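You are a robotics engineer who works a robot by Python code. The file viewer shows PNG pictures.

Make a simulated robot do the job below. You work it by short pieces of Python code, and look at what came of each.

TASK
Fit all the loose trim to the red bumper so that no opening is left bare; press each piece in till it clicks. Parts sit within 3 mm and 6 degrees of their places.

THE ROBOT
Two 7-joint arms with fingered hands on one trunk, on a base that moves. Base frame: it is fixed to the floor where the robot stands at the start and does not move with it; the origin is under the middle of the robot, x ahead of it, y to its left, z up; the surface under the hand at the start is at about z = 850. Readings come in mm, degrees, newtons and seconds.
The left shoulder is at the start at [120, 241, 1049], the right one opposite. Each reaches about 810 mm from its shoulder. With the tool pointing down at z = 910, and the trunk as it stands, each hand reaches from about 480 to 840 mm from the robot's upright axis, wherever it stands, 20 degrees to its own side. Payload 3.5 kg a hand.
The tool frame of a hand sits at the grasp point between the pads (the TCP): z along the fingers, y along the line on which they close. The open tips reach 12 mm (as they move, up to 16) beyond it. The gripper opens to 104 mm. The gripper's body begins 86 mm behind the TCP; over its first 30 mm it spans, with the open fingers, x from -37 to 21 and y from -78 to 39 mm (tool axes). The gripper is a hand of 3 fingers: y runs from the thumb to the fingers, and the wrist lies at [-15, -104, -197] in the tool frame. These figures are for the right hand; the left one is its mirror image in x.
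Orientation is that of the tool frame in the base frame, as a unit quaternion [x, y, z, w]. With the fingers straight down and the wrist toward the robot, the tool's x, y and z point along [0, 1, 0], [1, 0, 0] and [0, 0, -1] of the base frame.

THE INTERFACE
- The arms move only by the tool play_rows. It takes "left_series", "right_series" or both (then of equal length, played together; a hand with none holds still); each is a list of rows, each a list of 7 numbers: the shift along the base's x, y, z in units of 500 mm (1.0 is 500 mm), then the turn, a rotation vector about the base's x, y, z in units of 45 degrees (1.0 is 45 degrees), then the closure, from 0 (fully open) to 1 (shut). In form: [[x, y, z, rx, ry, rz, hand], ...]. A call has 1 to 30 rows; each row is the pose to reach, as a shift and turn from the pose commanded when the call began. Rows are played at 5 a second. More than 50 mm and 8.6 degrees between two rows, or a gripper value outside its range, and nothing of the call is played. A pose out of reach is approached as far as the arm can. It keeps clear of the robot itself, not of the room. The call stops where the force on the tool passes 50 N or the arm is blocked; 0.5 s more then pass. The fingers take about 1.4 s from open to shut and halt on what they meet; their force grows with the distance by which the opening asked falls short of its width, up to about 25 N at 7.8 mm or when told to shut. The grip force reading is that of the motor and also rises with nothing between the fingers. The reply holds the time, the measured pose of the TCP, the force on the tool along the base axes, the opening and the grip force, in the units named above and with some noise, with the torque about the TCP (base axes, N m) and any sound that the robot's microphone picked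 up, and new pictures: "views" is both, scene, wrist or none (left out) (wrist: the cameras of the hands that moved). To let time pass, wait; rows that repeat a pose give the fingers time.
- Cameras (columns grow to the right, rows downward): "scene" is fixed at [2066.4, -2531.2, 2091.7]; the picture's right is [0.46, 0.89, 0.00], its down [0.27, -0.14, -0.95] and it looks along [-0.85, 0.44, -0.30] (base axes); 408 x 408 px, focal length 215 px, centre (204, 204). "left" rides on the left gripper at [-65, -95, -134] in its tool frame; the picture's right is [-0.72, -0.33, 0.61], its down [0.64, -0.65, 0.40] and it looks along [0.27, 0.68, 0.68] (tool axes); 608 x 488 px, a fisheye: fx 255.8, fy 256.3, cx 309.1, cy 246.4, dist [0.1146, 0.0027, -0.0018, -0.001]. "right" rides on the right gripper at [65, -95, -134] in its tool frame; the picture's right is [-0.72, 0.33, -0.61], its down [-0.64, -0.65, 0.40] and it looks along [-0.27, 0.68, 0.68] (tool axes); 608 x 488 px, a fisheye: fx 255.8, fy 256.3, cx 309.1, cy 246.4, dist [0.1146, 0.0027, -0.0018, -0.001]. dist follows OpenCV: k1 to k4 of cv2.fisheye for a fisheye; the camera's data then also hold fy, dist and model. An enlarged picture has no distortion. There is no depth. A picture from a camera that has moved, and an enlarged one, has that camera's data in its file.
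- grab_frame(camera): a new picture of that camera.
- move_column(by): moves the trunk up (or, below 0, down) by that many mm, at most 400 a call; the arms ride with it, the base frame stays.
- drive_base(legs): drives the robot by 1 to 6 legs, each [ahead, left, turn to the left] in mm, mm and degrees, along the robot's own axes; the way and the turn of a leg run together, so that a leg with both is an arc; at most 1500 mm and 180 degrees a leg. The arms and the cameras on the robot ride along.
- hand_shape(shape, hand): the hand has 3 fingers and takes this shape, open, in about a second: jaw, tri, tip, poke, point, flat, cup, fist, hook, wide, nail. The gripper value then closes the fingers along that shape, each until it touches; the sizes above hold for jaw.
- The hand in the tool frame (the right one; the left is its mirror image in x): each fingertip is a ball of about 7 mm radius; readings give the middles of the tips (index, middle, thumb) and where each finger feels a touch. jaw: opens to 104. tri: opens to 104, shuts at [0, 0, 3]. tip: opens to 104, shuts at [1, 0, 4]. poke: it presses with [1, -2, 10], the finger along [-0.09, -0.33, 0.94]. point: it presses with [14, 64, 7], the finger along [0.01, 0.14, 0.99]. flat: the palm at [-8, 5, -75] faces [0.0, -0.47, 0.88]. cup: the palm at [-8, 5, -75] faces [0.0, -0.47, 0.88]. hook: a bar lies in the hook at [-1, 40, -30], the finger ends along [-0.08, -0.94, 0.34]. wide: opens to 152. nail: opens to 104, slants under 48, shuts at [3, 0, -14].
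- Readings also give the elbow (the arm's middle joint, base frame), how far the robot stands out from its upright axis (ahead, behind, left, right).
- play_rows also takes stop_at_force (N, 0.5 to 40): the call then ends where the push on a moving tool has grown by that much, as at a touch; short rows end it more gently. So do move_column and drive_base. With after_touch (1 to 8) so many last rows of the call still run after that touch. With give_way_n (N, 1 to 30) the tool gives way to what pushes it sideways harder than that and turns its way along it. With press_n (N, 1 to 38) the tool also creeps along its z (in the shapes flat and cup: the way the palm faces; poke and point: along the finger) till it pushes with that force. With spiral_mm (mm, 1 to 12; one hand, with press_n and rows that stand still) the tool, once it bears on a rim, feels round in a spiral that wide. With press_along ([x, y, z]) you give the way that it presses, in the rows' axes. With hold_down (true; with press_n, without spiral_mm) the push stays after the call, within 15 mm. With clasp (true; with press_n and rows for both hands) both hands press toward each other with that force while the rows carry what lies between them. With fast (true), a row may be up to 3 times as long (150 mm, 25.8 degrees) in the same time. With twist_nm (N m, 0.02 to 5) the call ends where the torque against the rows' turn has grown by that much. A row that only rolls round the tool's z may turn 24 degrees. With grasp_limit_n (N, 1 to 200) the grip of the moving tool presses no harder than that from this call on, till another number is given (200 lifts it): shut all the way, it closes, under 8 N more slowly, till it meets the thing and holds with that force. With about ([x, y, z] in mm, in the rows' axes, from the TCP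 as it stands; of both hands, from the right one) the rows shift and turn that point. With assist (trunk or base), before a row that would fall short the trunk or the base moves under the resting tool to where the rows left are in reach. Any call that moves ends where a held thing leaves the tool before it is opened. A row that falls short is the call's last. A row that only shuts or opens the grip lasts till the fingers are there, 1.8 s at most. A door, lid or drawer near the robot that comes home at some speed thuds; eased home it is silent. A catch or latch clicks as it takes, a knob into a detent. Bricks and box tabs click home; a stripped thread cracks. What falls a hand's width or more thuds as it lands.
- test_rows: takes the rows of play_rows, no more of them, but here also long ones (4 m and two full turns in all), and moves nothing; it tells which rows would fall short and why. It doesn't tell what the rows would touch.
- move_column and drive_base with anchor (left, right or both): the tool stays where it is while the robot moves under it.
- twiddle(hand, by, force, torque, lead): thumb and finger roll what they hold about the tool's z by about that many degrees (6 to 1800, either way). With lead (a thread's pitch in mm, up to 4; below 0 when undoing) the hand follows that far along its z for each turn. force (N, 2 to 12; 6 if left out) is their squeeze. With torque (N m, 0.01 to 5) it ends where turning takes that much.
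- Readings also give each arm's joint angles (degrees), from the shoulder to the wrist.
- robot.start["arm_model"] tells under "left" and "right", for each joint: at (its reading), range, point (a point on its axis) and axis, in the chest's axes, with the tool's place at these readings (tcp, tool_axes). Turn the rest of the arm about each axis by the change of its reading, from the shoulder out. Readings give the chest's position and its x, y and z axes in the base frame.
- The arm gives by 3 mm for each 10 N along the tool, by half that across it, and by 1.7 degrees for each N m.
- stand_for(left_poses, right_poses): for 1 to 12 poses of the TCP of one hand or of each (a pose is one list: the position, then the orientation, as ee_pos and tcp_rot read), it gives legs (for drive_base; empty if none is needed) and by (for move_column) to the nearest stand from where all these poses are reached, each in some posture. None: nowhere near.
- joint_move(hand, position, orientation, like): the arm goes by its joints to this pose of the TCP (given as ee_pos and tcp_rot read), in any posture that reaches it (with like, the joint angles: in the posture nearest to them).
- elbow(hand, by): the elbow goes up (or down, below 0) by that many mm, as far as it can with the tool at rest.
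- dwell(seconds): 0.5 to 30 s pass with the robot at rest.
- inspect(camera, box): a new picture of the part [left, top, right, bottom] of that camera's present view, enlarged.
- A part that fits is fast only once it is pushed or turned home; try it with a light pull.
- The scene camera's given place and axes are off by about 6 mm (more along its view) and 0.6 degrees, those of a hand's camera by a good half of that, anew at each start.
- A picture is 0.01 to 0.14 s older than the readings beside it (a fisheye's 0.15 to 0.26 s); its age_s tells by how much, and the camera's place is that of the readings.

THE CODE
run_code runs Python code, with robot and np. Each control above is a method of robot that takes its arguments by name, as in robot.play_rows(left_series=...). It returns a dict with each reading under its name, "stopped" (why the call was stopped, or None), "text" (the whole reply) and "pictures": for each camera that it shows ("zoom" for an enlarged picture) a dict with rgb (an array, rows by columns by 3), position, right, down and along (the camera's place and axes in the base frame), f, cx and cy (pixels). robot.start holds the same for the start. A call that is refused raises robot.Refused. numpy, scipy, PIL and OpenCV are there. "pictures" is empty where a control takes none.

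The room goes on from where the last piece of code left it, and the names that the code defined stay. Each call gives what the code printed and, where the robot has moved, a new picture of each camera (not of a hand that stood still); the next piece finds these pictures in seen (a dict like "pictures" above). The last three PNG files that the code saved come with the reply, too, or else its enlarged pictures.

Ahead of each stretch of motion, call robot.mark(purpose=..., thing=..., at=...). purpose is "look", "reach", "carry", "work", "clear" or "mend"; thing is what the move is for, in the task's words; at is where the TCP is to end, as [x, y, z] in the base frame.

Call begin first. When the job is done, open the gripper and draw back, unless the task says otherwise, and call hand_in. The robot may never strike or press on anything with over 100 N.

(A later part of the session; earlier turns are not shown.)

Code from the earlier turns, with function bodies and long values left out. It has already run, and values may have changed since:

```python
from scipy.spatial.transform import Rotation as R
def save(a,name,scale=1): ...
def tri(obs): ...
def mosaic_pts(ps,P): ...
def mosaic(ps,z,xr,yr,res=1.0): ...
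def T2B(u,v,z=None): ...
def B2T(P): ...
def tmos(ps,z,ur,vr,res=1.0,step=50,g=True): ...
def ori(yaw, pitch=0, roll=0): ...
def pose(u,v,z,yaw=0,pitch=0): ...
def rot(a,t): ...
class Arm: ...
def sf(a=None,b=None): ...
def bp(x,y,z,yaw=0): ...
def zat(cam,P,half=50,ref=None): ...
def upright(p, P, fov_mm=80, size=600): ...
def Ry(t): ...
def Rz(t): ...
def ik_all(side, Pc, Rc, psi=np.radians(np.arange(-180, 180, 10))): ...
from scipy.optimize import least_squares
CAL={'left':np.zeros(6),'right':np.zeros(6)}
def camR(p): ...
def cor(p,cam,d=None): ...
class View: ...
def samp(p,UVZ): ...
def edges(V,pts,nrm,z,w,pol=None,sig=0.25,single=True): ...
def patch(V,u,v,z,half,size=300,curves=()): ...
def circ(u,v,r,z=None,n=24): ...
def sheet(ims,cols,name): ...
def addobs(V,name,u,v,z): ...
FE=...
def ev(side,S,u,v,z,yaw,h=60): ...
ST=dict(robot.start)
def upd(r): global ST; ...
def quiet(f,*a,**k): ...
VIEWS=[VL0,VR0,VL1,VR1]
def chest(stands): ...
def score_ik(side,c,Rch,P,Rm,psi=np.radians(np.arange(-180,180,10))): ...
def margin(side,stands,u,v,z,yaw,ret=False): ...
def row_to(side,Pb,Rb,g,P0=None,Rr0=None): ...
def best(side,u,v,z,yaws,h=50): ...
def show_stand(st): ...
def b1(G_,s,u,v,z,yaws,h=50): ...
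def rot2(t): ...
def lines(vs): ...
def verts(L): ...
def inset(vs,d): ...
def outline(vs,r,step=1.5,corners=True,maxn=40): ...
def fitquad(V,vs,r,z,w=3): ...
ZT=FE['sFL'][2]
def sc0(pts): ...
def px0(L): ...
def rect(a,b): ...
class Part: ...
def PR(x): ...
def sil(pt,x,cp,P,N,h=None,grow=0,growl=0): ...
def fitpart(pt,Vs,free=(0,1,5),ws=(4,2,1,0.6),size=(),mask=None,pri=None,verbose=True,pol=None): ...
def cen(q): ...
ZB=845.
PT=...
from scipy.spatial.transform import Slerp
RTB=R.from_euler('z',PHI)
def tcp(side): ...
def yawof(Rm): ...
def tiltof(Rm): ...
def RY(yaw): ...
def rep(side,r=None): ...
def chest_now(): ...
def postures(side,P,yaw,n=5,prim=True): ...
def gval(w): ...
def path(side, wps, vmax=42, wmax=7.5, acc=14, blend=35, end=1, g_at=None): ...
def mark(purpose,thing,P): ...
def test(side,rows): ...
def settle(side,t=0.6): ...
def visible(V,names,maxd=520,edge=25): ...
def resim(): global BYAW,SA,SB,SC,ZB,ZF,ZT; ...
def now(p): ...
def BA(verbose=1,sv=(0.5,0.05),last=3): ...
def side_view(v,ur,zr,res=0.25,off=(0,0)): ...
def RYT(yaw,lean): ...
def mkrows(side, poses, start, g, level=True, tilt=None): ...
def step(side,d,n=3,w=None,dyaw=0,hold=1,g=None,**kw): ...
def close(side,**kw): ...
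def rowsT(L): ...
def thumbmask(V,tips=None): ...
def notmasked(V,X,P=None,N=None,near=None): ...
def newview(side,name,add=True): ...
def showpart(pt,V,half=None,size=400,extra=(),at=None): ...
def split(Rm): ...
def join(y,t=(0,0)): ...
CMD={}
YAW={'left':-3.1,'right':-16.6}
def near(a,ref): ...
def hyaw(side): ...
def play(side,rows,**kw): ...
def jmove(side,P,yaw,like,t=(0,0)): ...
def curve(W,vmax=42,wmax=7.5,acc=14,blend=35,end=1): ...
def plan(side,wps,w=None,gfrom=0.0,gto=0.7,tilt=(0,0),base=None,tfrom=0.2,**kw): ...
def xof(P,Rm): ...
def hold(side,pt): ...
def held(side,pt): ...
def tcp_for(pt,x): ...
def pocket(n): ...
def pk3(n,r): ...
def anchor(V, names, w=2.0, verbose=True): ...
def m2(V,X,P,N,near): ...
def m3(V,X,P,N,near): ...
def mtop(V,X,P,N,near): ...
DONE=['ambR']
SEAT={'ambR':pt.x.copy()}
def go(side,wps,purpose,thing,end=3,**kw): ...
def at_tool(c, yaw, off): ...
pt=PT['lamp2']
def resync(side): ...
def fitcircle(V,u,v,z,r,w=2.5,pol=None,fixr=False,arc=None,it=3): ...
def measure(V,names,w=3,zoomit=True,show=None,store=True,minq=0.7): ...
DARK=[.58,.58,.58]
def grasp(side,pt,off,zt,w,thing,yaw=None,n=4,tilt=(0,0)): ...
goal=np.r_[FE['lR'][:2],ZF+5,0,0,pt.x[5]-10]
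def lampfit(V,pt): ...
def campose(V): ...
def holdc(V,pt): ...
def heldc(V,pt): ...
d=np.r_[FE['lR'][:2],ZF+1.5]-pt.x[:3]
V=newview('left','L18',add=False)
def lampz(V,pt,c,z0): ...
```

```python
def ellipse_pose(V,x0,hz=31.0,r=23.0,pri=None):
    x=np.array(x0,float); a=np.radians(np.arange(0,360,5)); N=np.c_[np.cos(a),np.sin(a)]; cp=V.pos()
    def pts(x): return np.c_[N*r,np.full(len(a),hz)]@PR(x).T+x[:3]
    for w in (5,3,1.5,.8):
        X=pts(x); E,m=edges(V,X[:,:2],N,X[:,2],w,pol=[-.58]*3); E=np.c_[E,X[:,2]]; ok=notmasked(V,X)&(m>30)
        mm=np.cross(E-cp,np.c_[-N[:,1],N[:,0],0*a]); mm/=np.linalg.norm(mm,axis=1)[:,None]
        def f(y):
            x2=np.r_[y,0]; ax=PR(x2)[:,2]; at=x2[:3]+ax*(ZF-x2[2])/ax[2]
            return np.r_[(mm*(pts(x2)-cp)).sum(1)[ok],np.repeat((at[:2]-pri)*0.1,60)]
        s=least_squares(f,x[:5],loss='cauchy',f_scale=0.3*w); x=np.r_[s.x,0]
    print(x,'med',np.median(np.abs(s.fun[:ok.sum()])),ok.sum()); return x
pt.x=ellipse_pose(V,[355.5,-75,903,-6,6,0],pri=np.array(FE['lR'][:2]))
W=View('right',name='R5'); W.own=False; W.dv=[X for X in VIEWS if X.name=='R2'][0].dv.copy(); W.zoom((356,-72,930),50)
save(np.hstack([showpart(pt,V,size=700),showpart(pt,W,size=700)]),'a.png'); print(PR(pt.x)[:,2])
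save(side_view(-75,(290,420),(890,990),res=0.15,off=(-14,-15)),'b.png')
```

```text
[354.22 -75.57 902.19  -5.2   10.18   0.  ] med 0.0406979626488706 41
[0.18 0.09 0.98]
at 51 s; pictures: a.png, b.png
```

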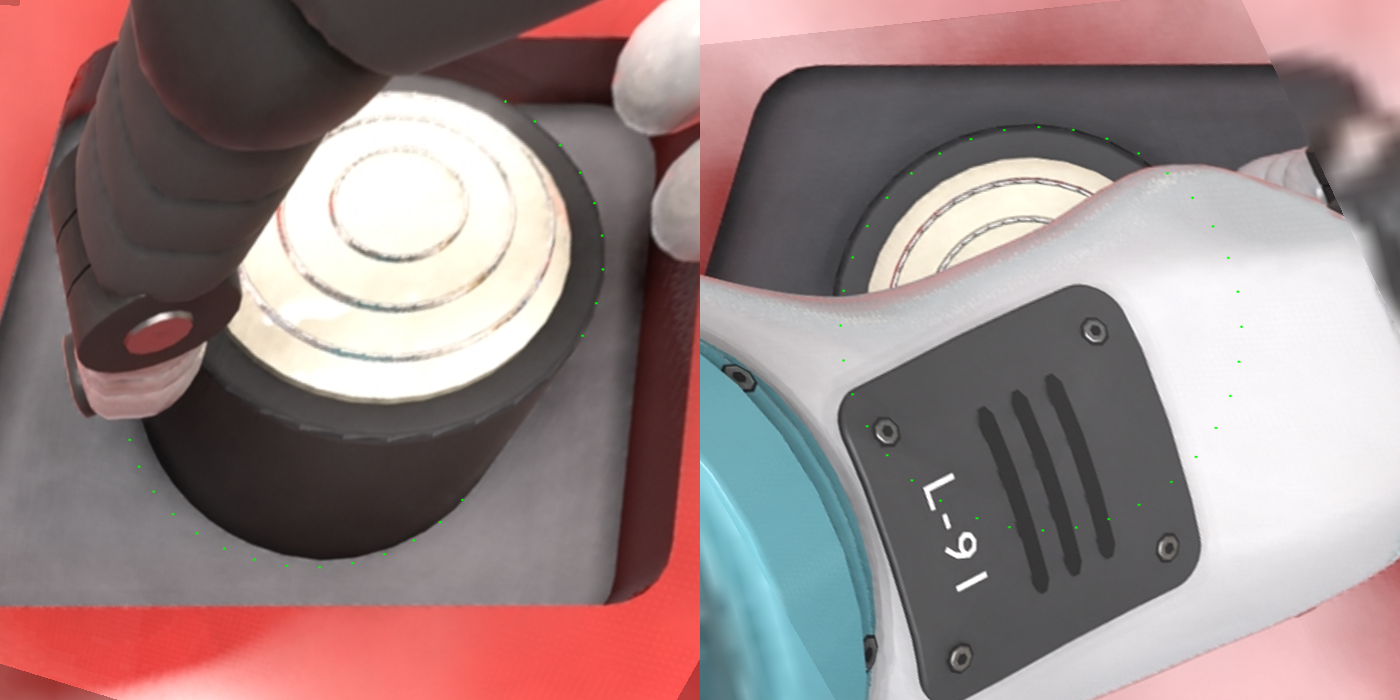

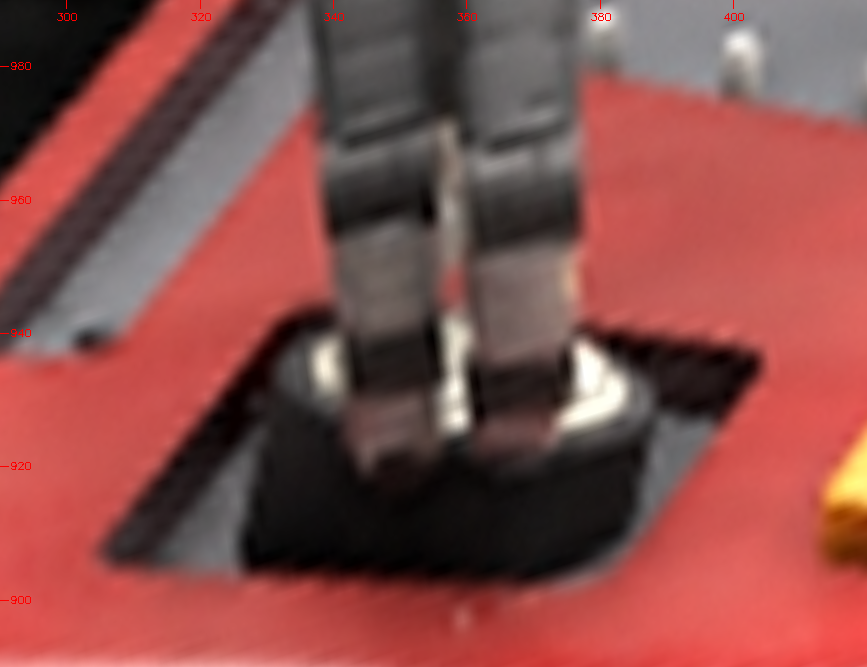

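```python
mark('mend','fog lamp',(336,-85,938)); P0=CMD['left'][0]
rows=plan('left',[(P0[0],P0[1],955,-70.3),(336,-85,954,-70.3)],w=0,gfrom=0.25,gto=0.5,acc=6,blend=5,end=3); print(len(rows))
play('left',rows); print(ST['left_fingertips'])
r=step('left',(0,0,-16),n=4,hold=2,stop_at_force=8)
V=newview('left','L19',add=False); anchor(V,['sNR','sFR','c3']); V.zoom((*goal[:2],ZT),55); save(showpart(pt,V,size=700),'a.png')
save(side_view(-75,(290,420),(890,990),res=0.15,off=(-14,-15)),'b.png')
```

```text
8
t 52.9 left tcp [333.63 -82.87 952.4 ] yaw -70.60 tilt [0.22 0.23] F [-0.28 -0.23 -0.1 ] M [-0.03  0.02 -0.02] w 12.1 gf 0.0 q [  97.   33. -102.  136.   49.  -60.   61.]
    left_mean force: [0.08, -0.17, 0.08] | left joints allow a turn about the tool's z of: [220.0, -110.0]
    err [-2.37  2.13 -1.6 ]
[[-6.4, 10.7, 3.7], [10.9, 12.9, 4.2], [0.2, -15.8, 3.0]]
t 54.2 left tcp [334.74 -84.03 950.2 ] yaw -70.60 tilt [-0.11 -0.12] F [ 0.14 -0.56  0.2 ] M [-0.02  0.01 -0.02] w 0.1 gf 25.2 q [  97.   33. -102.  136.   48.  -60.   61.]
    left joints allow a turn about the tool's z of: [220.0, -110.0] | stopped in row 3 (left hand): the force on the tool changed by as much as was asked; the commanded pose now lies on the row's line, as far along as the tool got
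    err [-1.26  0.97 12.2 ]
anchor ['sNR', 'sFR', 'c3'] dv [-0.49  0.11  0.4   0.01  0.01  0.01] max res 0.5
at 54 s; pictures: scene, left, a.png, b.png
```

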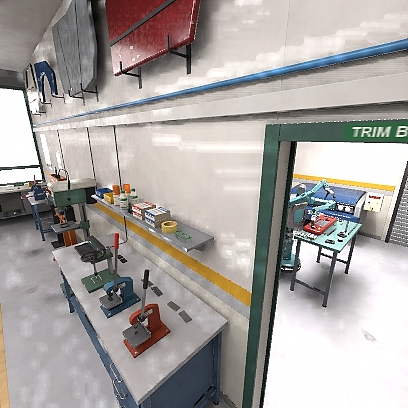

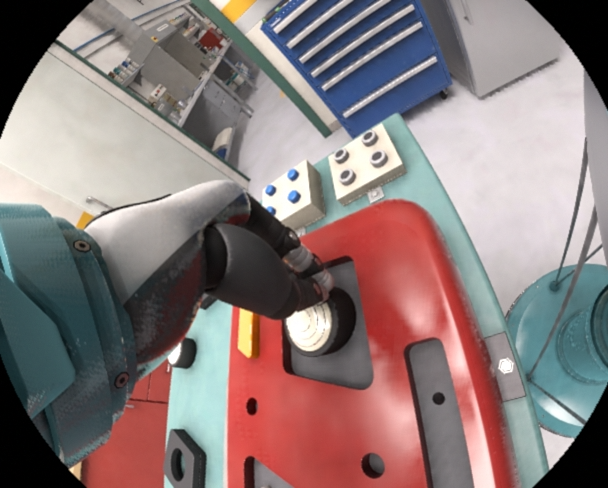

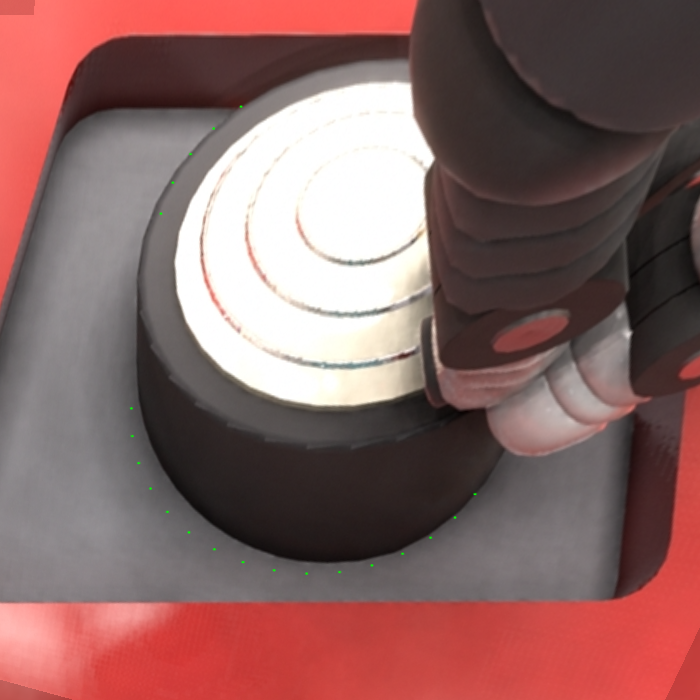

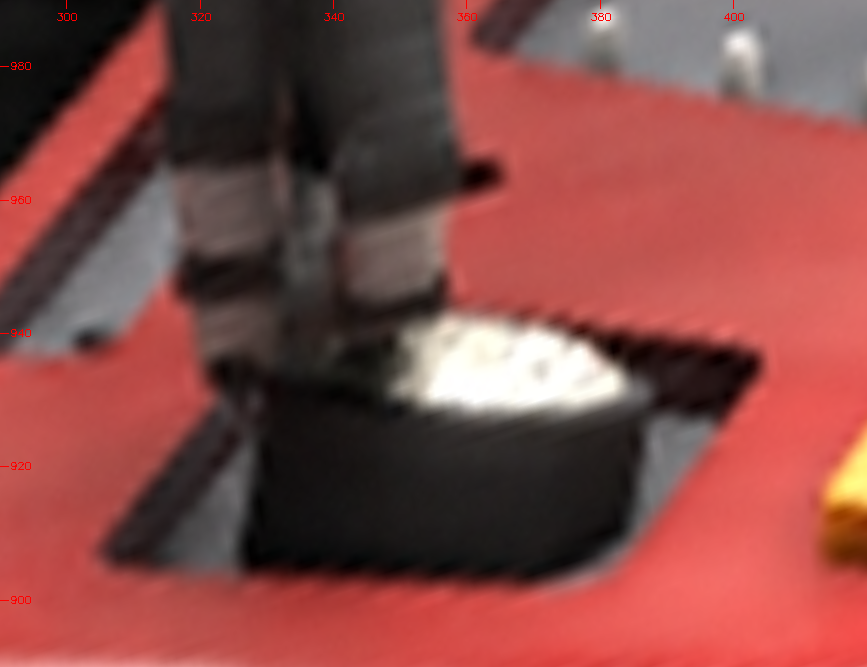

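```python
mark('mend','fog lamp',(329,-87,944))
L=[(0,0,0,0,0)]*2+[(-0.89*k,-0.45*k,0,0,0) for k in (1.5,3,4.5,6,7)]+[(-0.89*7,-0.45*7,0,0,0)]
r=play('left',rowsT(L),press_n=5); settle('left',0.5); print(ST['left_fingertips'])
V=newview('left','L20',add=False); anchor(V,['sNR','sFR','c3']); V.zoom((*goal[:2],ZT),55); pt.x=ellipse_pose(V,[355.5,-75,900,-2,4,0],pri=np.array(FE['lR'][:2])); save(showpart(pt,V,size=700),'a.png')
save(side_view(-75,(290,420),(890,990),res=0.15,off=(-14,-15)),'b.png')
```

```text
t 56.1 left tcp [330.02 -84.82 947.1 ] yaw -70.49 tilt [0.23 0.01] F [-0.33  0.31  4.4 ] M [ 0.02 -0.03 -0.02] w 0.1 gf 25.2 q [  96.   32. -102.  137.   48.  -61.   62.]
    left joints allow a turn about the tool's z of: [220.0, -110.0]
    err [ 1.51  2.37 -3.1 ]
t 56.6 left tcp [330.05 -84.72 947.1 ] yaw -70.49 tilt [0.23 0.01] F [0.63 2.11 3.9 ] M [ 0.03 -0.03  0.01] w 0.1 gf 25.0 q [  96.   32. -102.  137.   48.  -61.   62.]
    left_mean force: [0.46, 0.41, 3.73]
[[-5.6, 3.6, 3.7], [10.2, 0.1, 1.1], [1.1, -0.8, 1.9]]
anchor ['sNR', 'sFR', 'c3'] dv [-1.05 -0.66  0.38  0.03 -0.01  0.03] max res 0.3
[354.61 -76.62 902.03 -11.47   6.96   0.  ] med 0.02897550938122606 33
at 57 s; pictures: scene, left, a.png, b.png
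```

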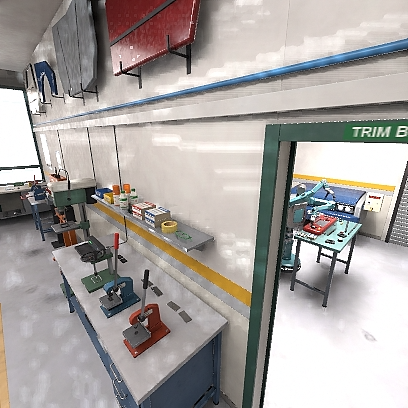

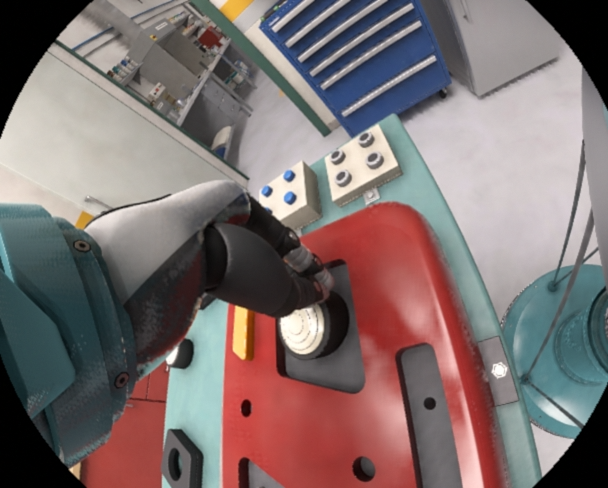

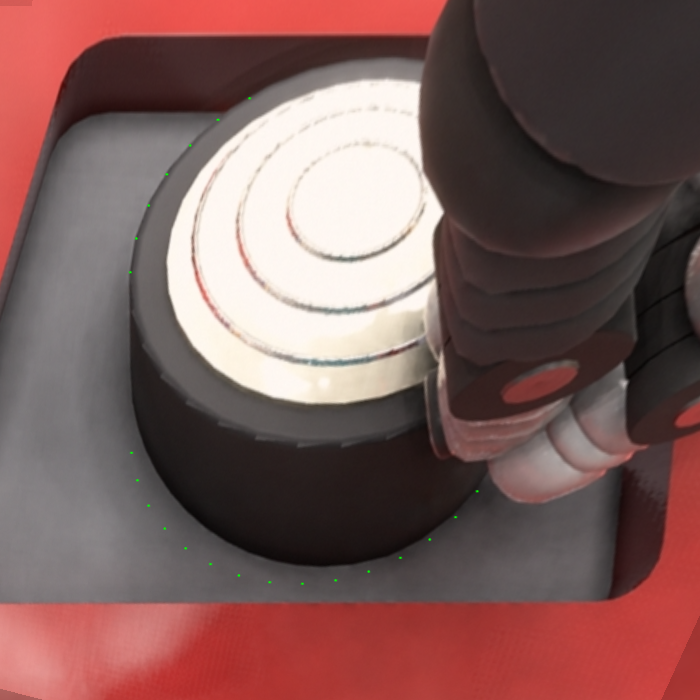

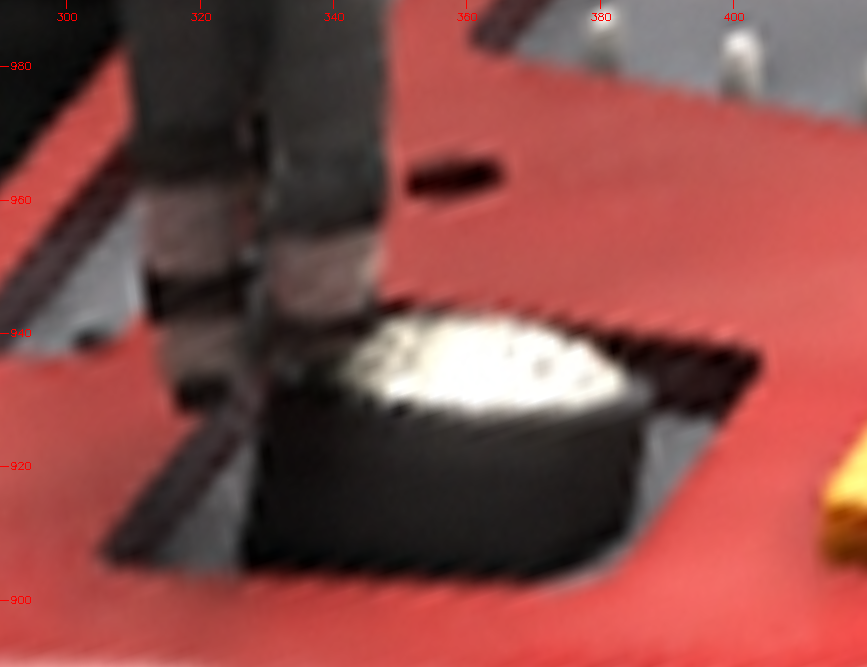

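```python
P0=CMD['left'][0]; mark('mend','fog lamp',(362,-71,950))
def tiltvec(axis,yaw):
    ax=np.cross([0,0,1],axis); rv=ax/np.linalg.norm(ax)*np.arcsin(np.linalg.norm(ax)); return np.degrees(Rz(np.radians(-yaw))@rv)[:2]
ax0=np.array([0.16,0.10,0.982]); tv=tiltvec(ax0,-57); print(tv)
rows=plan('left',[(P0[0],P0[1],956,-69),(362.5,-71.5,956,-57),(362,-72,951,-57)],w=62,gfrom=0.15,gto=0.6,acc=6,blend=6,end=4,tilt=tv); print(len(rows),test('left',rows))
play('left',rows)
V=newview('left','L21',add=False); anchor(V,['sNR','sFR','c3']); V.zoom((*goal[:2],ZT),55); pt.x=ellipse_pose(V,[354.5,-75.8,902,-6,9,0],pri=np.array(FE['lR'][:2])); print(PR(pt.x)[:,2],pt.x[:3]+PR(pt.x)[:,2]*30.1)
W=View('right',name='R5'); W.own=False; W.dv=[X for X in VIEWS if X.name=='R2'][0].dv.copy(); W.zoom((356,-72,930),50)
save(np.hstack([showpart(pt,V,size=700),showpart(pt,W,size=700)]),'a.png')
save(side_view(-75,(290,420),(890,990),res=0.15,off=(-14,-15)),'b.png')
```

```text
[-10.87   0.19]
12 every row is in reach
t 59.1 left tcp [359.38 -72.8  951.9 ] yaw -56.71 tilt [-5.6   9.09] F [-0.3  0.4  0.6] M [-0.   -0.01  0.04] w 63.8 gf 0.1 q [ 93.  41. -98. 134.  51. -57.  67.]
    left_mean force: [0.16, -0.07, 0.03] | left joints allow a turn about the tool's z of: [30.0, -110.0]
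    err [-2.62 -0.8   0.9 ]
anchor ['sNR', 'sFR', 'c3'] dv [ 0.21  0.49 -0.75  0.    0.05  0.04] max res 0.7
[354.6  -76.58 902.16 -11.5    6.95   0.  ] med 0.021053782457906678 44
[0.12 0.2  0.97] [358.22 -70.59 931.43]
at 59 s; pictures: scene, left, a.png, b.png
```

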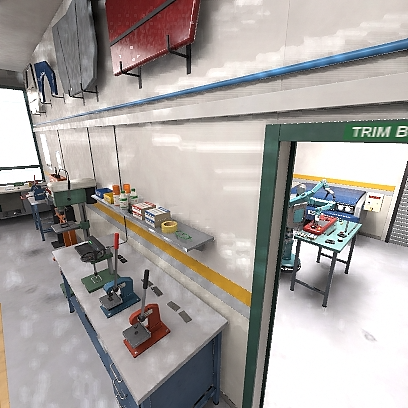

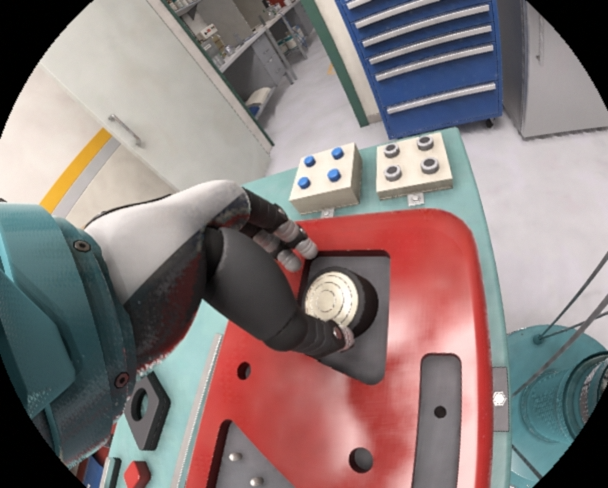

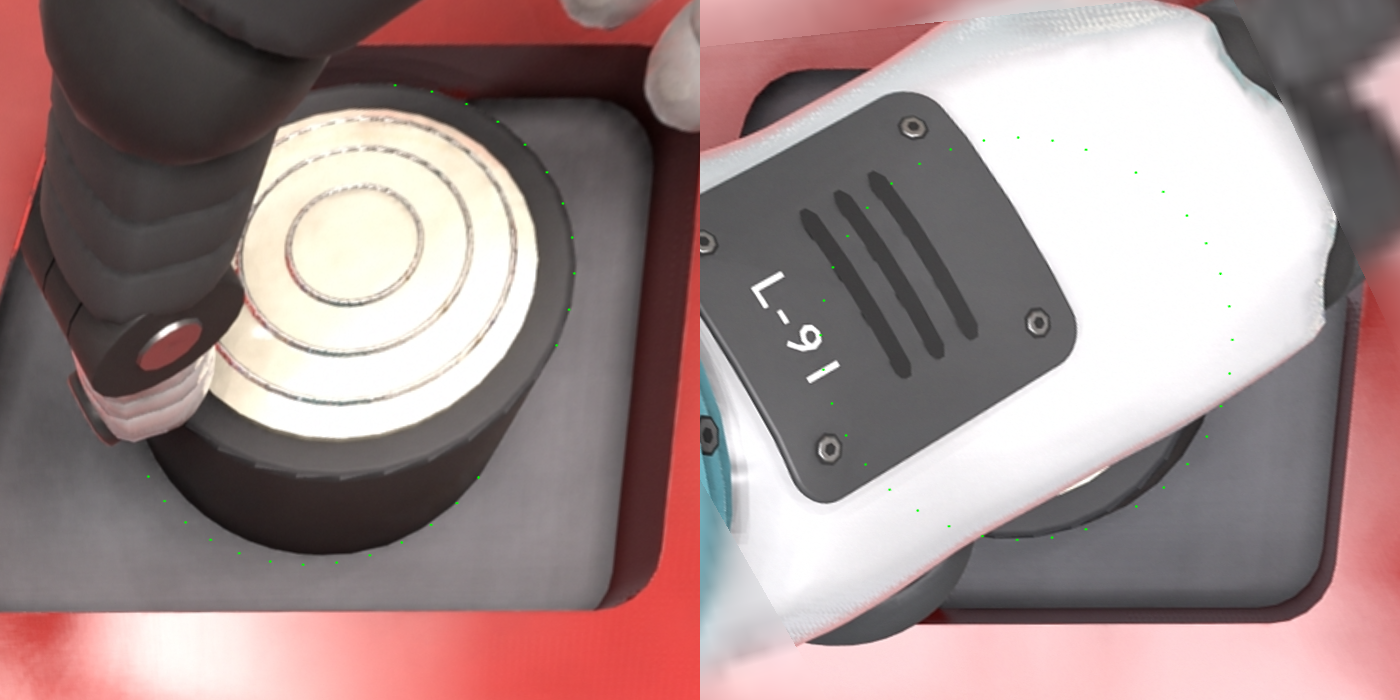

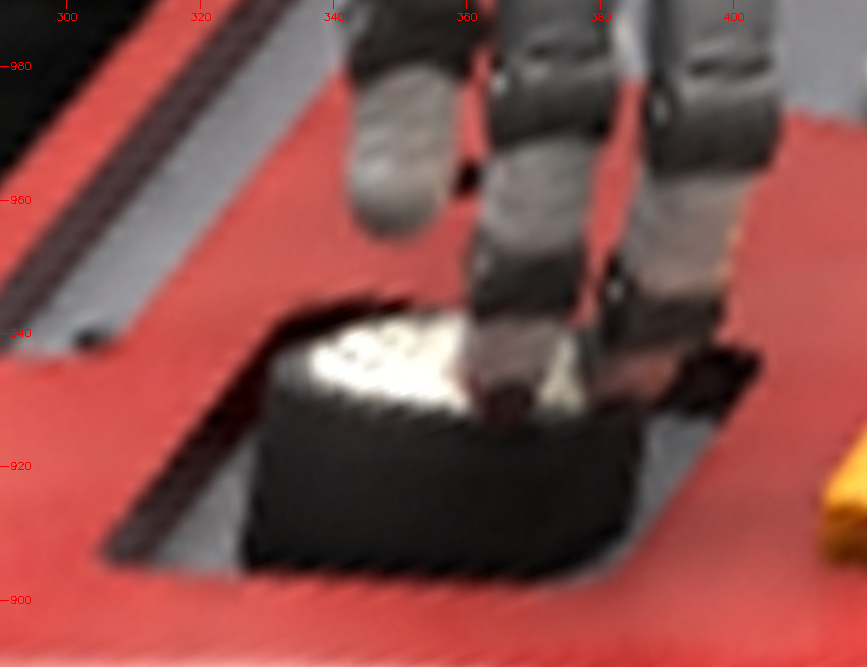

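```python
def rows_abs(side,poses,base=None):
    P0,R_0=base or CMD[side]
    return [[float(a) for a in np.r_[RTB.apply(np.array(P)-P0)/500,RTB.apply(np.degrees((Rm*R_0.inv()).as_rotvec()))/45,gval(w)]] for P,Rm,w in poses]
ax=PR(pt.x)[:,2]; top=pt.x[:3]+ax*30.1; Rg=join(-57,tiltvec(ax,-57)); Pg=top-ax*1.5-Rg.apply([2,0,0])+[0,0,0.7]
Pm,Rm_=tcp('left'); bias=(Pm-CMD['left'][0])*0.7; Pg=Pg-bias; print(Pg,bias)
S_=Slerp([0,1],R.concatenate([CMD['left'][1],Rg]))
poses=[((CMD['left'][0]+Pg+ax*19)/2,S_(.5),62),(Pg+ax*18,Rg,61),(Pg+ax*11,Rg,60),(Pg+ax*4,Rg,59),(Pg,Rg,59),(Pg,Rg,59)]
mark('mend','fog lamp',Pg); r=play('left',rows_abs('left',poses),stop_at_force=5)
if not r['stopped']:
    play('left',rowsT([(0,0,0,0,52),(0,0,0,0,46),(0,0,0,0,46),(0,0,0,0,46),(0,0,0,0,46)])); print(ST['left_fingertips'])
V=newview('left','L22',add=False); anchor(V,['sNR','sFR','c3']); V.zoom((*goal[:2],ZT),55); pt.x=ellipse_pose(V,pt.x,pri=np.array(FE['lR'][:2])); save(showpart(pt,V,size=700),'a.png')
```

```text
[358.22 -71.37 930.46] [-1.84 -0.56  0.63]
t 60.9 left tcp [357.87 -72.98 931.5 ] yaw -56.93 tilt [-11.49   7.08] F [-0.01  0.32  1.  ] M [-0.02 -0.02  0.01] w 60.7 gf 0.0 q [  86.   44. -100.  136.   36.  -53.   71.]
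    left joints allow a turn about the tool's z of: [30.0, -110.0]
    err [-0.35 -1.61  1.04]
t 62.8 left tcp [357.75 -73.36 931.7 ] yaw -56.82 tilt [-11.6    7.04] F [-1.62  0.17 -0.6 ] M [ 0.01 -0.02  0.01] w 49.0 gf 9.4 q [  86.   44. -100.  136.   36.  -53.   71.]
    left_mean force: [-0.98, 0.1, 0.04] | left_touch: [[-5.3, 25.9, 3.8], [10.4, 26.2, 3.0], [-0.6, -28.1, 2.5]] | left joints allow a turn about the tool's z of: [30.0, -110.0]
    err [-0.47 -1.99  1.24]
[[-6.2, 31.7, 3.6], [11.1, 31.5, 3.3], [0.1, -33.9, 1.9]]
anchor ['sNR', 'sFR', 'c3'] dv [-0.87 -0.45 -0.31  0.02  0.    0.03] max res 0.4
[354.33 -76.16 902.24  -8.75   8.93   0.  ] med 0.039270140554215516 38
at 63 s; pictures: scene, left, a.png
```

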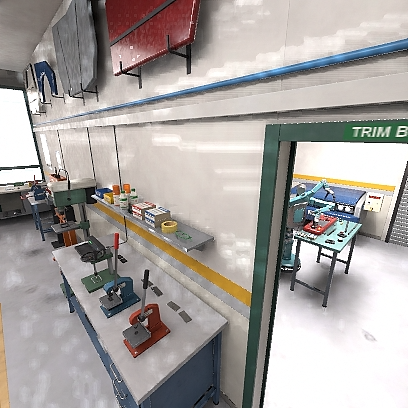

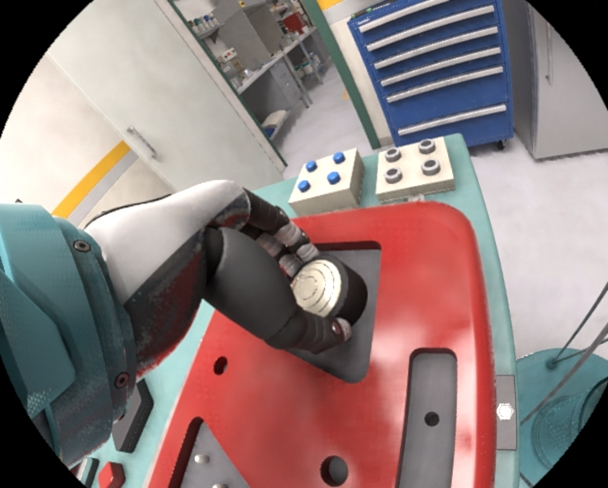

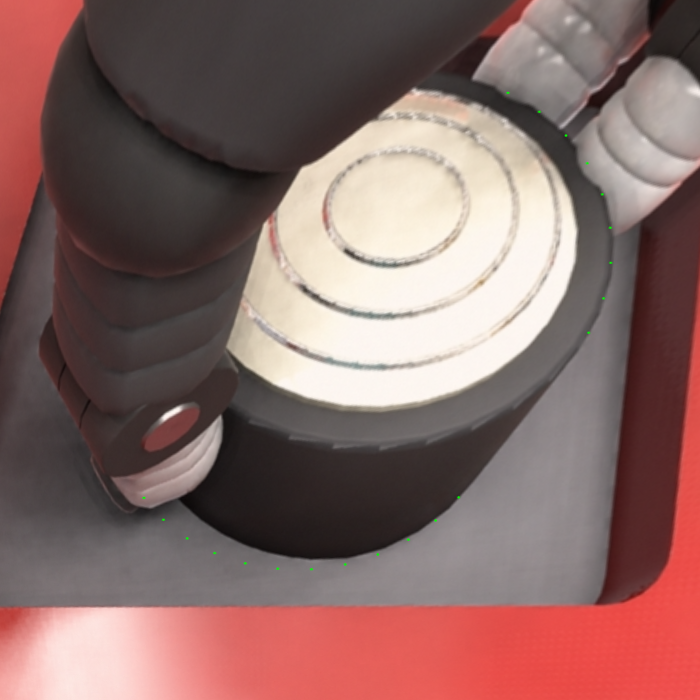

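```python
holdc(V,pt); Pc,Rc=CMD['left']; Rl=R.from_matrix(PR(pt.x)); relP=Rl.inv().apply(Pc-pt.x[:3]); relR=Rl.inv()*Rc; x0=pt.x.copy(); c=np.array(FE['lR'][:2]); poses=[]
for k,z in [(.25,903.7),(.5,905),(.75,905.3),(1,905),(1,905),(1,905)]:
    x=np.r_[x0[:2]+(c-x0[:2])*k,z,x0[3:5]*(1-k),0]; Rl=R.from_matrix(PR(x)); poses.append((x[:3]+Rl.apply(relP),Rl*relR,46))
print(poses[-1][0],split(poses[-1][1])); mark('mend','fog lamp',poses[-1][0])
r=play('left',rows_abs('left',poses),stop_at_force=8); settle('left',0.5)
V=newview('left','L23',add=False); anchor(V,['sNR','sFR','c3']); V.zoom((*goal[:2],ZT),55); print(heldc(V,pt)); pt.x=ellipse_pose(V,pt.x,pri=c); save(showpart(pt,V,size=700),'a.png')
```

```text
in hand [ 2.01 -2.59 29.6 ] yaw 56.82
[355.01 -74.53 933.88] (np.float64(-57.364379930192776), array([ 0.16, -3.36]))
t 64.3 left tcp [355.29 -77.43 933.5 ] yaw -57.16 tilt [-2.88 -1.68] F [-2.51  0.33 -1.4 ] M [0.01 0.02 0.02] w 48.5 gf 9.0 q [  89.   35. -101.  138.   36.  -69.   73.]
    left_mean force: [-0.93, -0.65, -1.4] | left_touch: [[-4.3, 26.2, 3.8], [10.1, 26.3, 2.3], [0.2, -27.8, 2.6]] | left joints allow a turn about the tool's z of: [40.0, -100.0]
    err [ 0.28 -2.9  -0.38]
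t 64.8 left tcp [355.07 -77.47 933.3 ] yaw -57.16 tilt [-2.9  -1.57] F [-0.9   1.52 -1.4 ] M [-0.02  0.02 -0.01] w 48.5 gf 9.8 q [  89.   35. -101.  138.   35.  -69.   73.]
    left_mean force: [-0.86, 0.0, -1.1] | left_touch: [[-5.2, 26.3, 3.9], [11.3, 26.4, 2.5], [1.0, -28.3, 3.3]]
anchor ['sNR', 'sFR', 'c3'] dv [-1.38  0.04 -1.06  0.01  0.02  0.05] max res 0.8
[356.96 -74.29 904.69  -0.03  -0.07   0.09]
[355.54 -74.83 905.38  -1.52   2.38   0.  ] med 0.04345996828392629 37
at 65 s; pictures: scene, left, a.png
```

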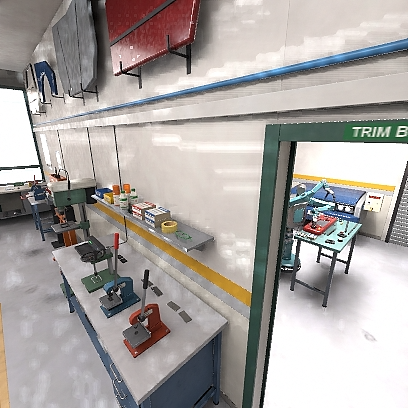

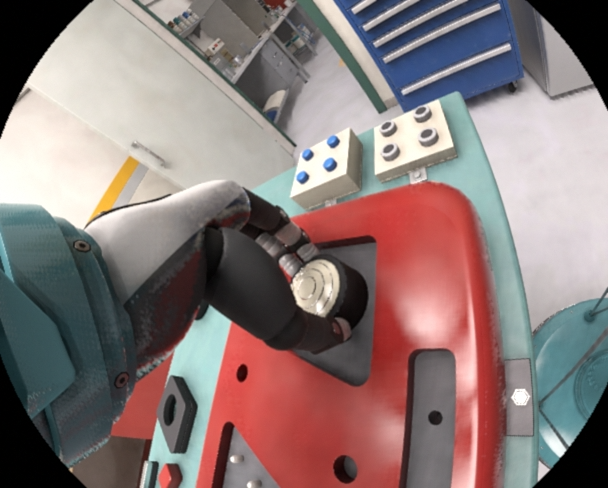

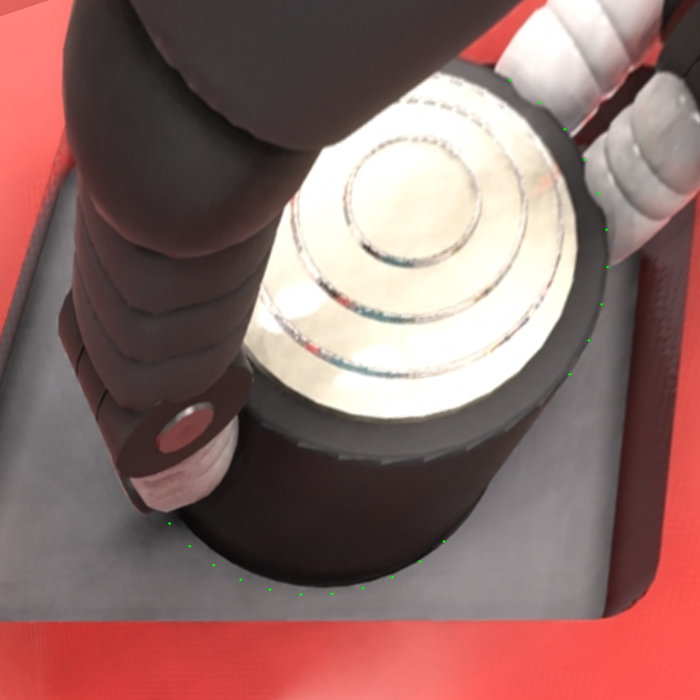

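```python
mark('mend','fog lamp',(354,-77,922))
r=play('left',rowsT([(-1.2,-0.6,-2,0,46),(-1.2,-0.6,-5,0,46),(-1.2,-0.6,-8,0,46),(-1.2,-0.6,-11,0,46),(-1.2,-0.6,-11,0,46),(-1.2,-0.6,-11,0,46)]),stop_at_force=6); settle('left',0.5)
V=newview('left','L24',add=False); anchor(V,['sNR','sFR','c3']); V.zoom((*goal[:2],ZT),55); print(heldc(V,pt)); pt.x=ellipse_pose(V,pt.x,pri=c); save(showpart(pt,V,size=700),'a.png')
```

```text
t 66.4 left tcp [352.4  -76.26 923.6 ] yaw -57.16 tilt [-2.66 -1.65] F [0.02 0.41 1.9 ] M [0.07 0.07 0.  ] w 48.6 gf 9.1 q [  87.   35. -101.  138.   33.  -69.   73.]
    left_mean force: [-0.24, -0.11, 1.53] | left_touch: [[-5.3, 26.4, 4.1], [10.3, 26.5, 3.1], [-0.1, -30.3, 4.8]] | left joints allow a turn about the tool's z of: [40.0, -100.0]
    err [-1.4  -1.13  0.72]
t 66.9 left tcp [352.5  -76.28 923.8 ] yaw -57.16 tilt [-2.66 -1.65] F [ 0.29 -0.09  2.3 ] M [ 0.08  0.09 -0.04] w 48.5 gf 8.8 q [  87.   35. -101.  138.   34.  -69.   73.]
    left_mean force: [0.91, 0.58, 1.99] | left_touch: [[-5.6, 26.2, 4.6], [10.5, 26.0, 2.6], [-0.4, -30.1, 5.7]]
anchor ['sNR', 'sFR', 'c3'] dv [ 0.61  0.84 -0.27  0.01  0.05  0.03] max res 0.6
[355.14 -74.67 894.84   0.12   0.14   0.08]
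[355.39 -74.92 894.92  -0.27   0.9    0.  ] med 0.039504363633675155 38
at 67 s; pictures: scene, left, a.png
```

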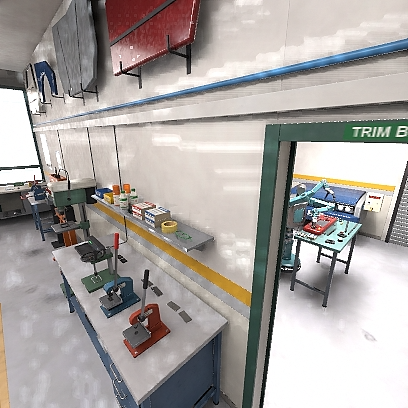

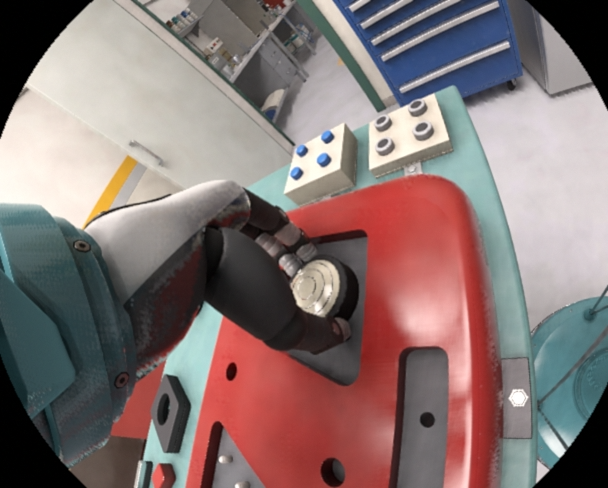

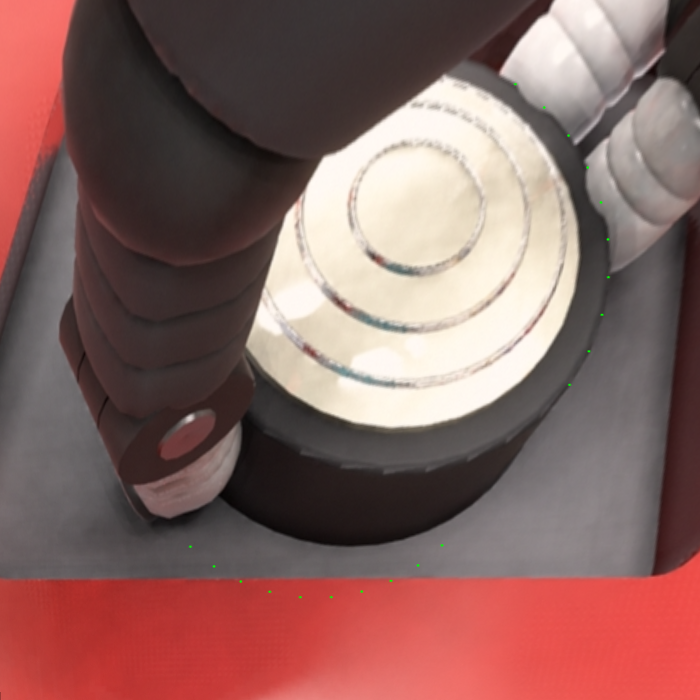

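```python
def release_press(side,c,ztop,w_open,thing,F=15,yaw=None,rise=None,n=7,off=(2,0)):
    P0=CMD[side][0]; y=near(split(CMD[side][1])[0],YAW[side]); yaw=y if yaw is None else yaw; cc=at_tool(c,yaw,(off[0]*(1 if side=='left' else -1),off[1])); zc=ztop+14.5
    mark('work',thing,(*cc,ztop+10))
    up=plan(side,[(P0[0],P0[1],zc,y),(cc[0],cc[1],zc,yaw)] if np.hypot(*(cc-P0[:2]))>3 else [(cc[0],cc[1],zc,yaw)],acc=8,blend=5,end=0,tfrom=0.4)
    for r_ in up: r_[6]=gval(w_open)
    k=int(np.ceil(w_open/15))+1; rows=[[0,0,0,0,0,0,gval(w_open)]]*1+up+[up[-1][:6]+[1.0]]*1
    play(side,rows); return press(side,F,n)
def press(side,F=15,n=7):
    r=play(side,[[0,0,0,0,0,0,1.0]]*n,press_n=F); return r
r=release_press('left',FE['lR'][:2],931,56,'fog lamp')
```

```text
t 71.4 left tcp [353.14 -77.62 943.7 ] yaw -57.06 tilt [0.11 0.02] F [-1.13 -0.29  0.3 ] M [ 0.04 -0.    0.  ] w 0.1 gf 14.0 q [ 92.  33. -99. 136.  43. -70.  72.]
    left joints allow a turn about the tool's z of: [230.0, -100.0]
    err [-0.76 -1.61 -1.8 ]
t 73.1 left tcp [353.4  -77.81 937.2 ] yaw -57.16 tilt [-0.28 -0.5 ] F [ 0.59  3.37 17.3 ] M [-0.01  0.   -0.01] w 0.1 gf 24.6 q [  91.   33. -100.  136.   41.  -70.   72.]
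    left_mean force: [0.23, 1.21, 11.24] | left joints allow a turn about the tool's z of: [230.0, -100.0] | heard: snap
    err [-0.5  -1.79 -8.3 ]
at 73 s; pictures: scene, left
```

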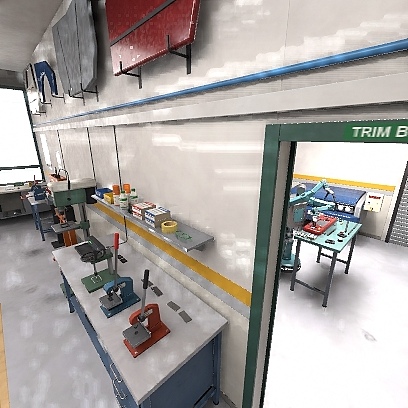

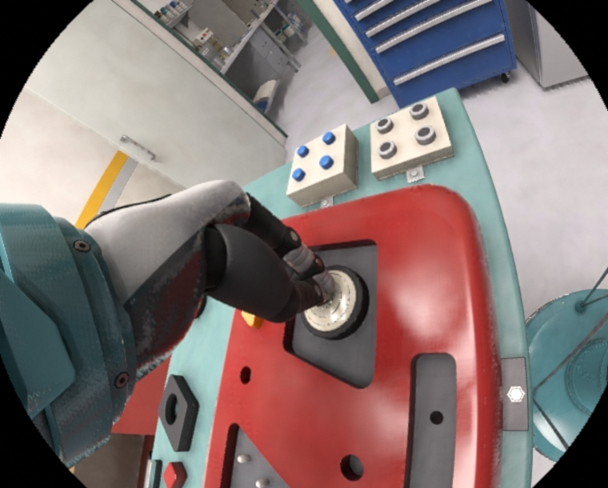

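```python
V=newview('left','L25',add=False); anchor(V,['sNR','sFR','c3']); V.zoom((*goal[:2],ZT),55); pt.x=ellipse_pose(V,np.r_[FE['lR'][:2],891.5,0,0,0],pri=np.array(FE['lR'][:2])); DONE.append('lampR'); SEAT['lampR']=pt.x.copy()
for y in (-57,-40,-25,-10,0): print(y,[round(postures('left',(694.8,-101.8,z),y)[0].max()) for z in (878,910,960)],round(postures('left',(355,469,925),y)[0].max()))
pt=PT['lamp1']; pt.x[:3]=[*FE['lens1'][:2],ZB]; P0=CMD['left'][0]
for y in (-40,-25,-10):
    c=at_tool(pt.x,y,(2,0)); rows=plan('left',[(P0[0],P0[1],970,-57),(c[0],c[1],962,y),(c[0],c[1],877,y)],w=72); print(y,len(rows),test('left',rows))
```

```text
anchor ['sNR', 'sFR', 'c3'] dv [ 0.01  0.25 -0.18  0.02  0.05  0.04] max res 0.7
[356.   -75.04 890.2   -0.28  -0.65   0.  ] med 0.03514065583928527 49
-57 [-1, 3, 7] 20
-40 [9, 13, 17] 18
-25 [13, 17, 21] 16
-10 [12, 16, 20] 20
0 [9, 12, 16] 16
-40 15 every row is in reach
-25 15 every row is in reach
-10 15 every row is in reach
at 73 s; pictures: scene, 575_zoom.png, 576_zoom.png, 577_zoom.png
```

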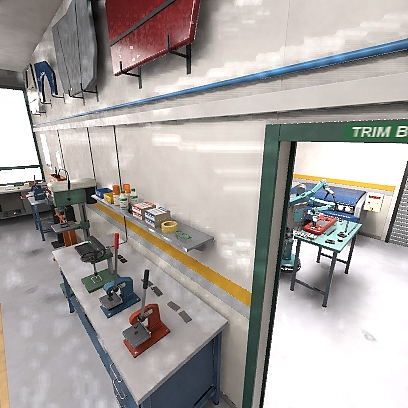

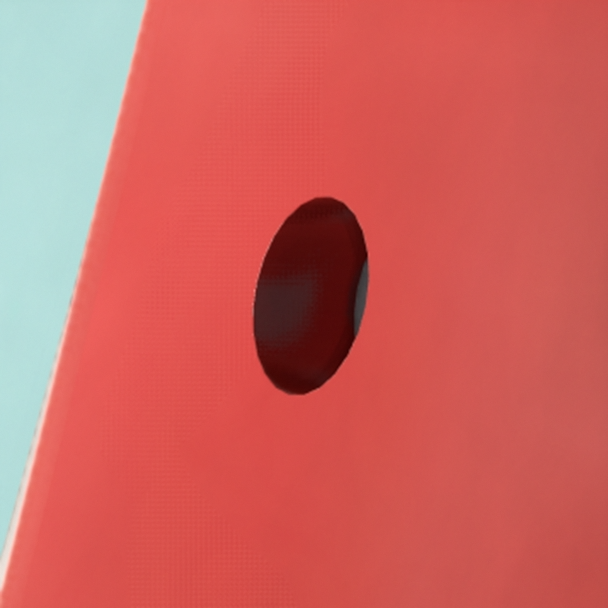

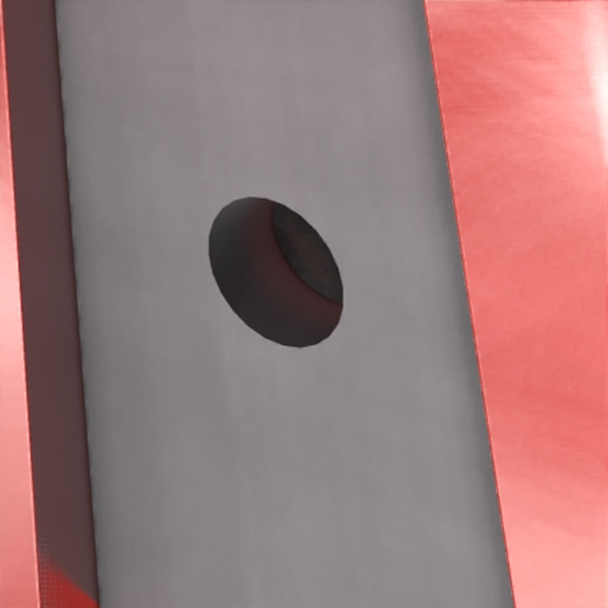

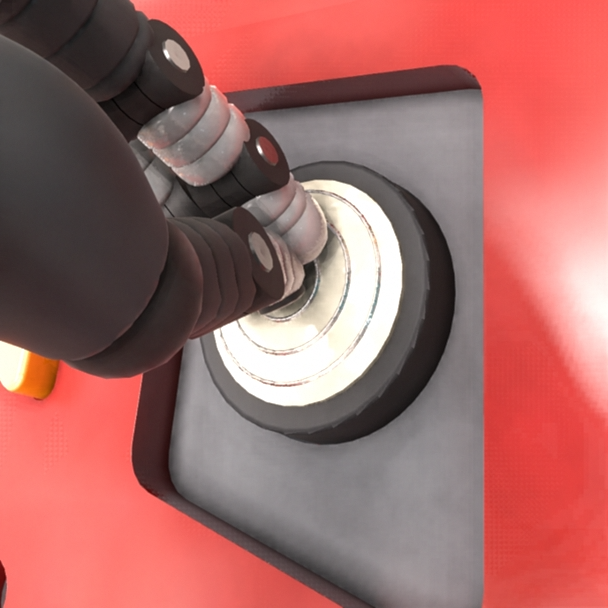

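```python
c=at_tool(pt.x,-30,(2,0))
go('left',[(P0[0],P0[1],972,-57),(c[0],c[1],962,-32),(c[0],c[1],906,-30)],'reach','fog lamp',w=72,gfrom=0.15,gto=0.8,end=4)
V=newview('left','L26'); V.zoom((*pt.x[:2],870),50); print(visible(V,FE)); measure(V,['lens1','hB2','hB1','st3'],w=3); BA(0)
pt.x[:3]=[*FE['lens1'][:2],ZB]; fitpart(pt,[V],free=(0,1),ws=(3,1.5,.6),mask=notmasked,pol=DARK); save(showpart(pt,V,size=500),'a.png'); print(CAL)
```

```text
t 77.0 left tcp [ 691.56 -103.48  903.7 ] yaw -30.41 tilt [-0.19  0.79] F [-0.16  0.15 -1.4 ] M [ 0.02 -0.03  0.03] w 72.2 gf 0.0 q [ 88.  13. -92.  50.  68. -48.  32.]
    left_mean force: [-0.01, -0.14, -0.06] | left joints allow a turn about the tool's z of: [30.0, -50.0]
    err [-2.23  0.06 -2.3 ]
['hB2', 'lens1', 'lens2']
L26 lens1 [ 696.94 -102.12   23.07    0.04    1.  ] d [ 2.15 -0.31]
L26 hB2 [ 623.58 -226.59   24.92    0.1     0.92] d [ 1.9  -0.74]
scale 0.9931 ZT 921.93 ZB 850.08 yaw 0.17
lamp1 [ 695.52 -101.84  850.08    0.      0.      0.  ] h 30.11 grow 0.00 0.00 inl 45/72 med 0.03
{'left': array([-0.69,  4.88, -3.27,  0.16,  0.15, -0.05]), 'right': array([ 0.42, -0.41,  1.08, -0.11, -0.2 , -0.32])}
at 77 s; pictures: scene, left, a.png
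```

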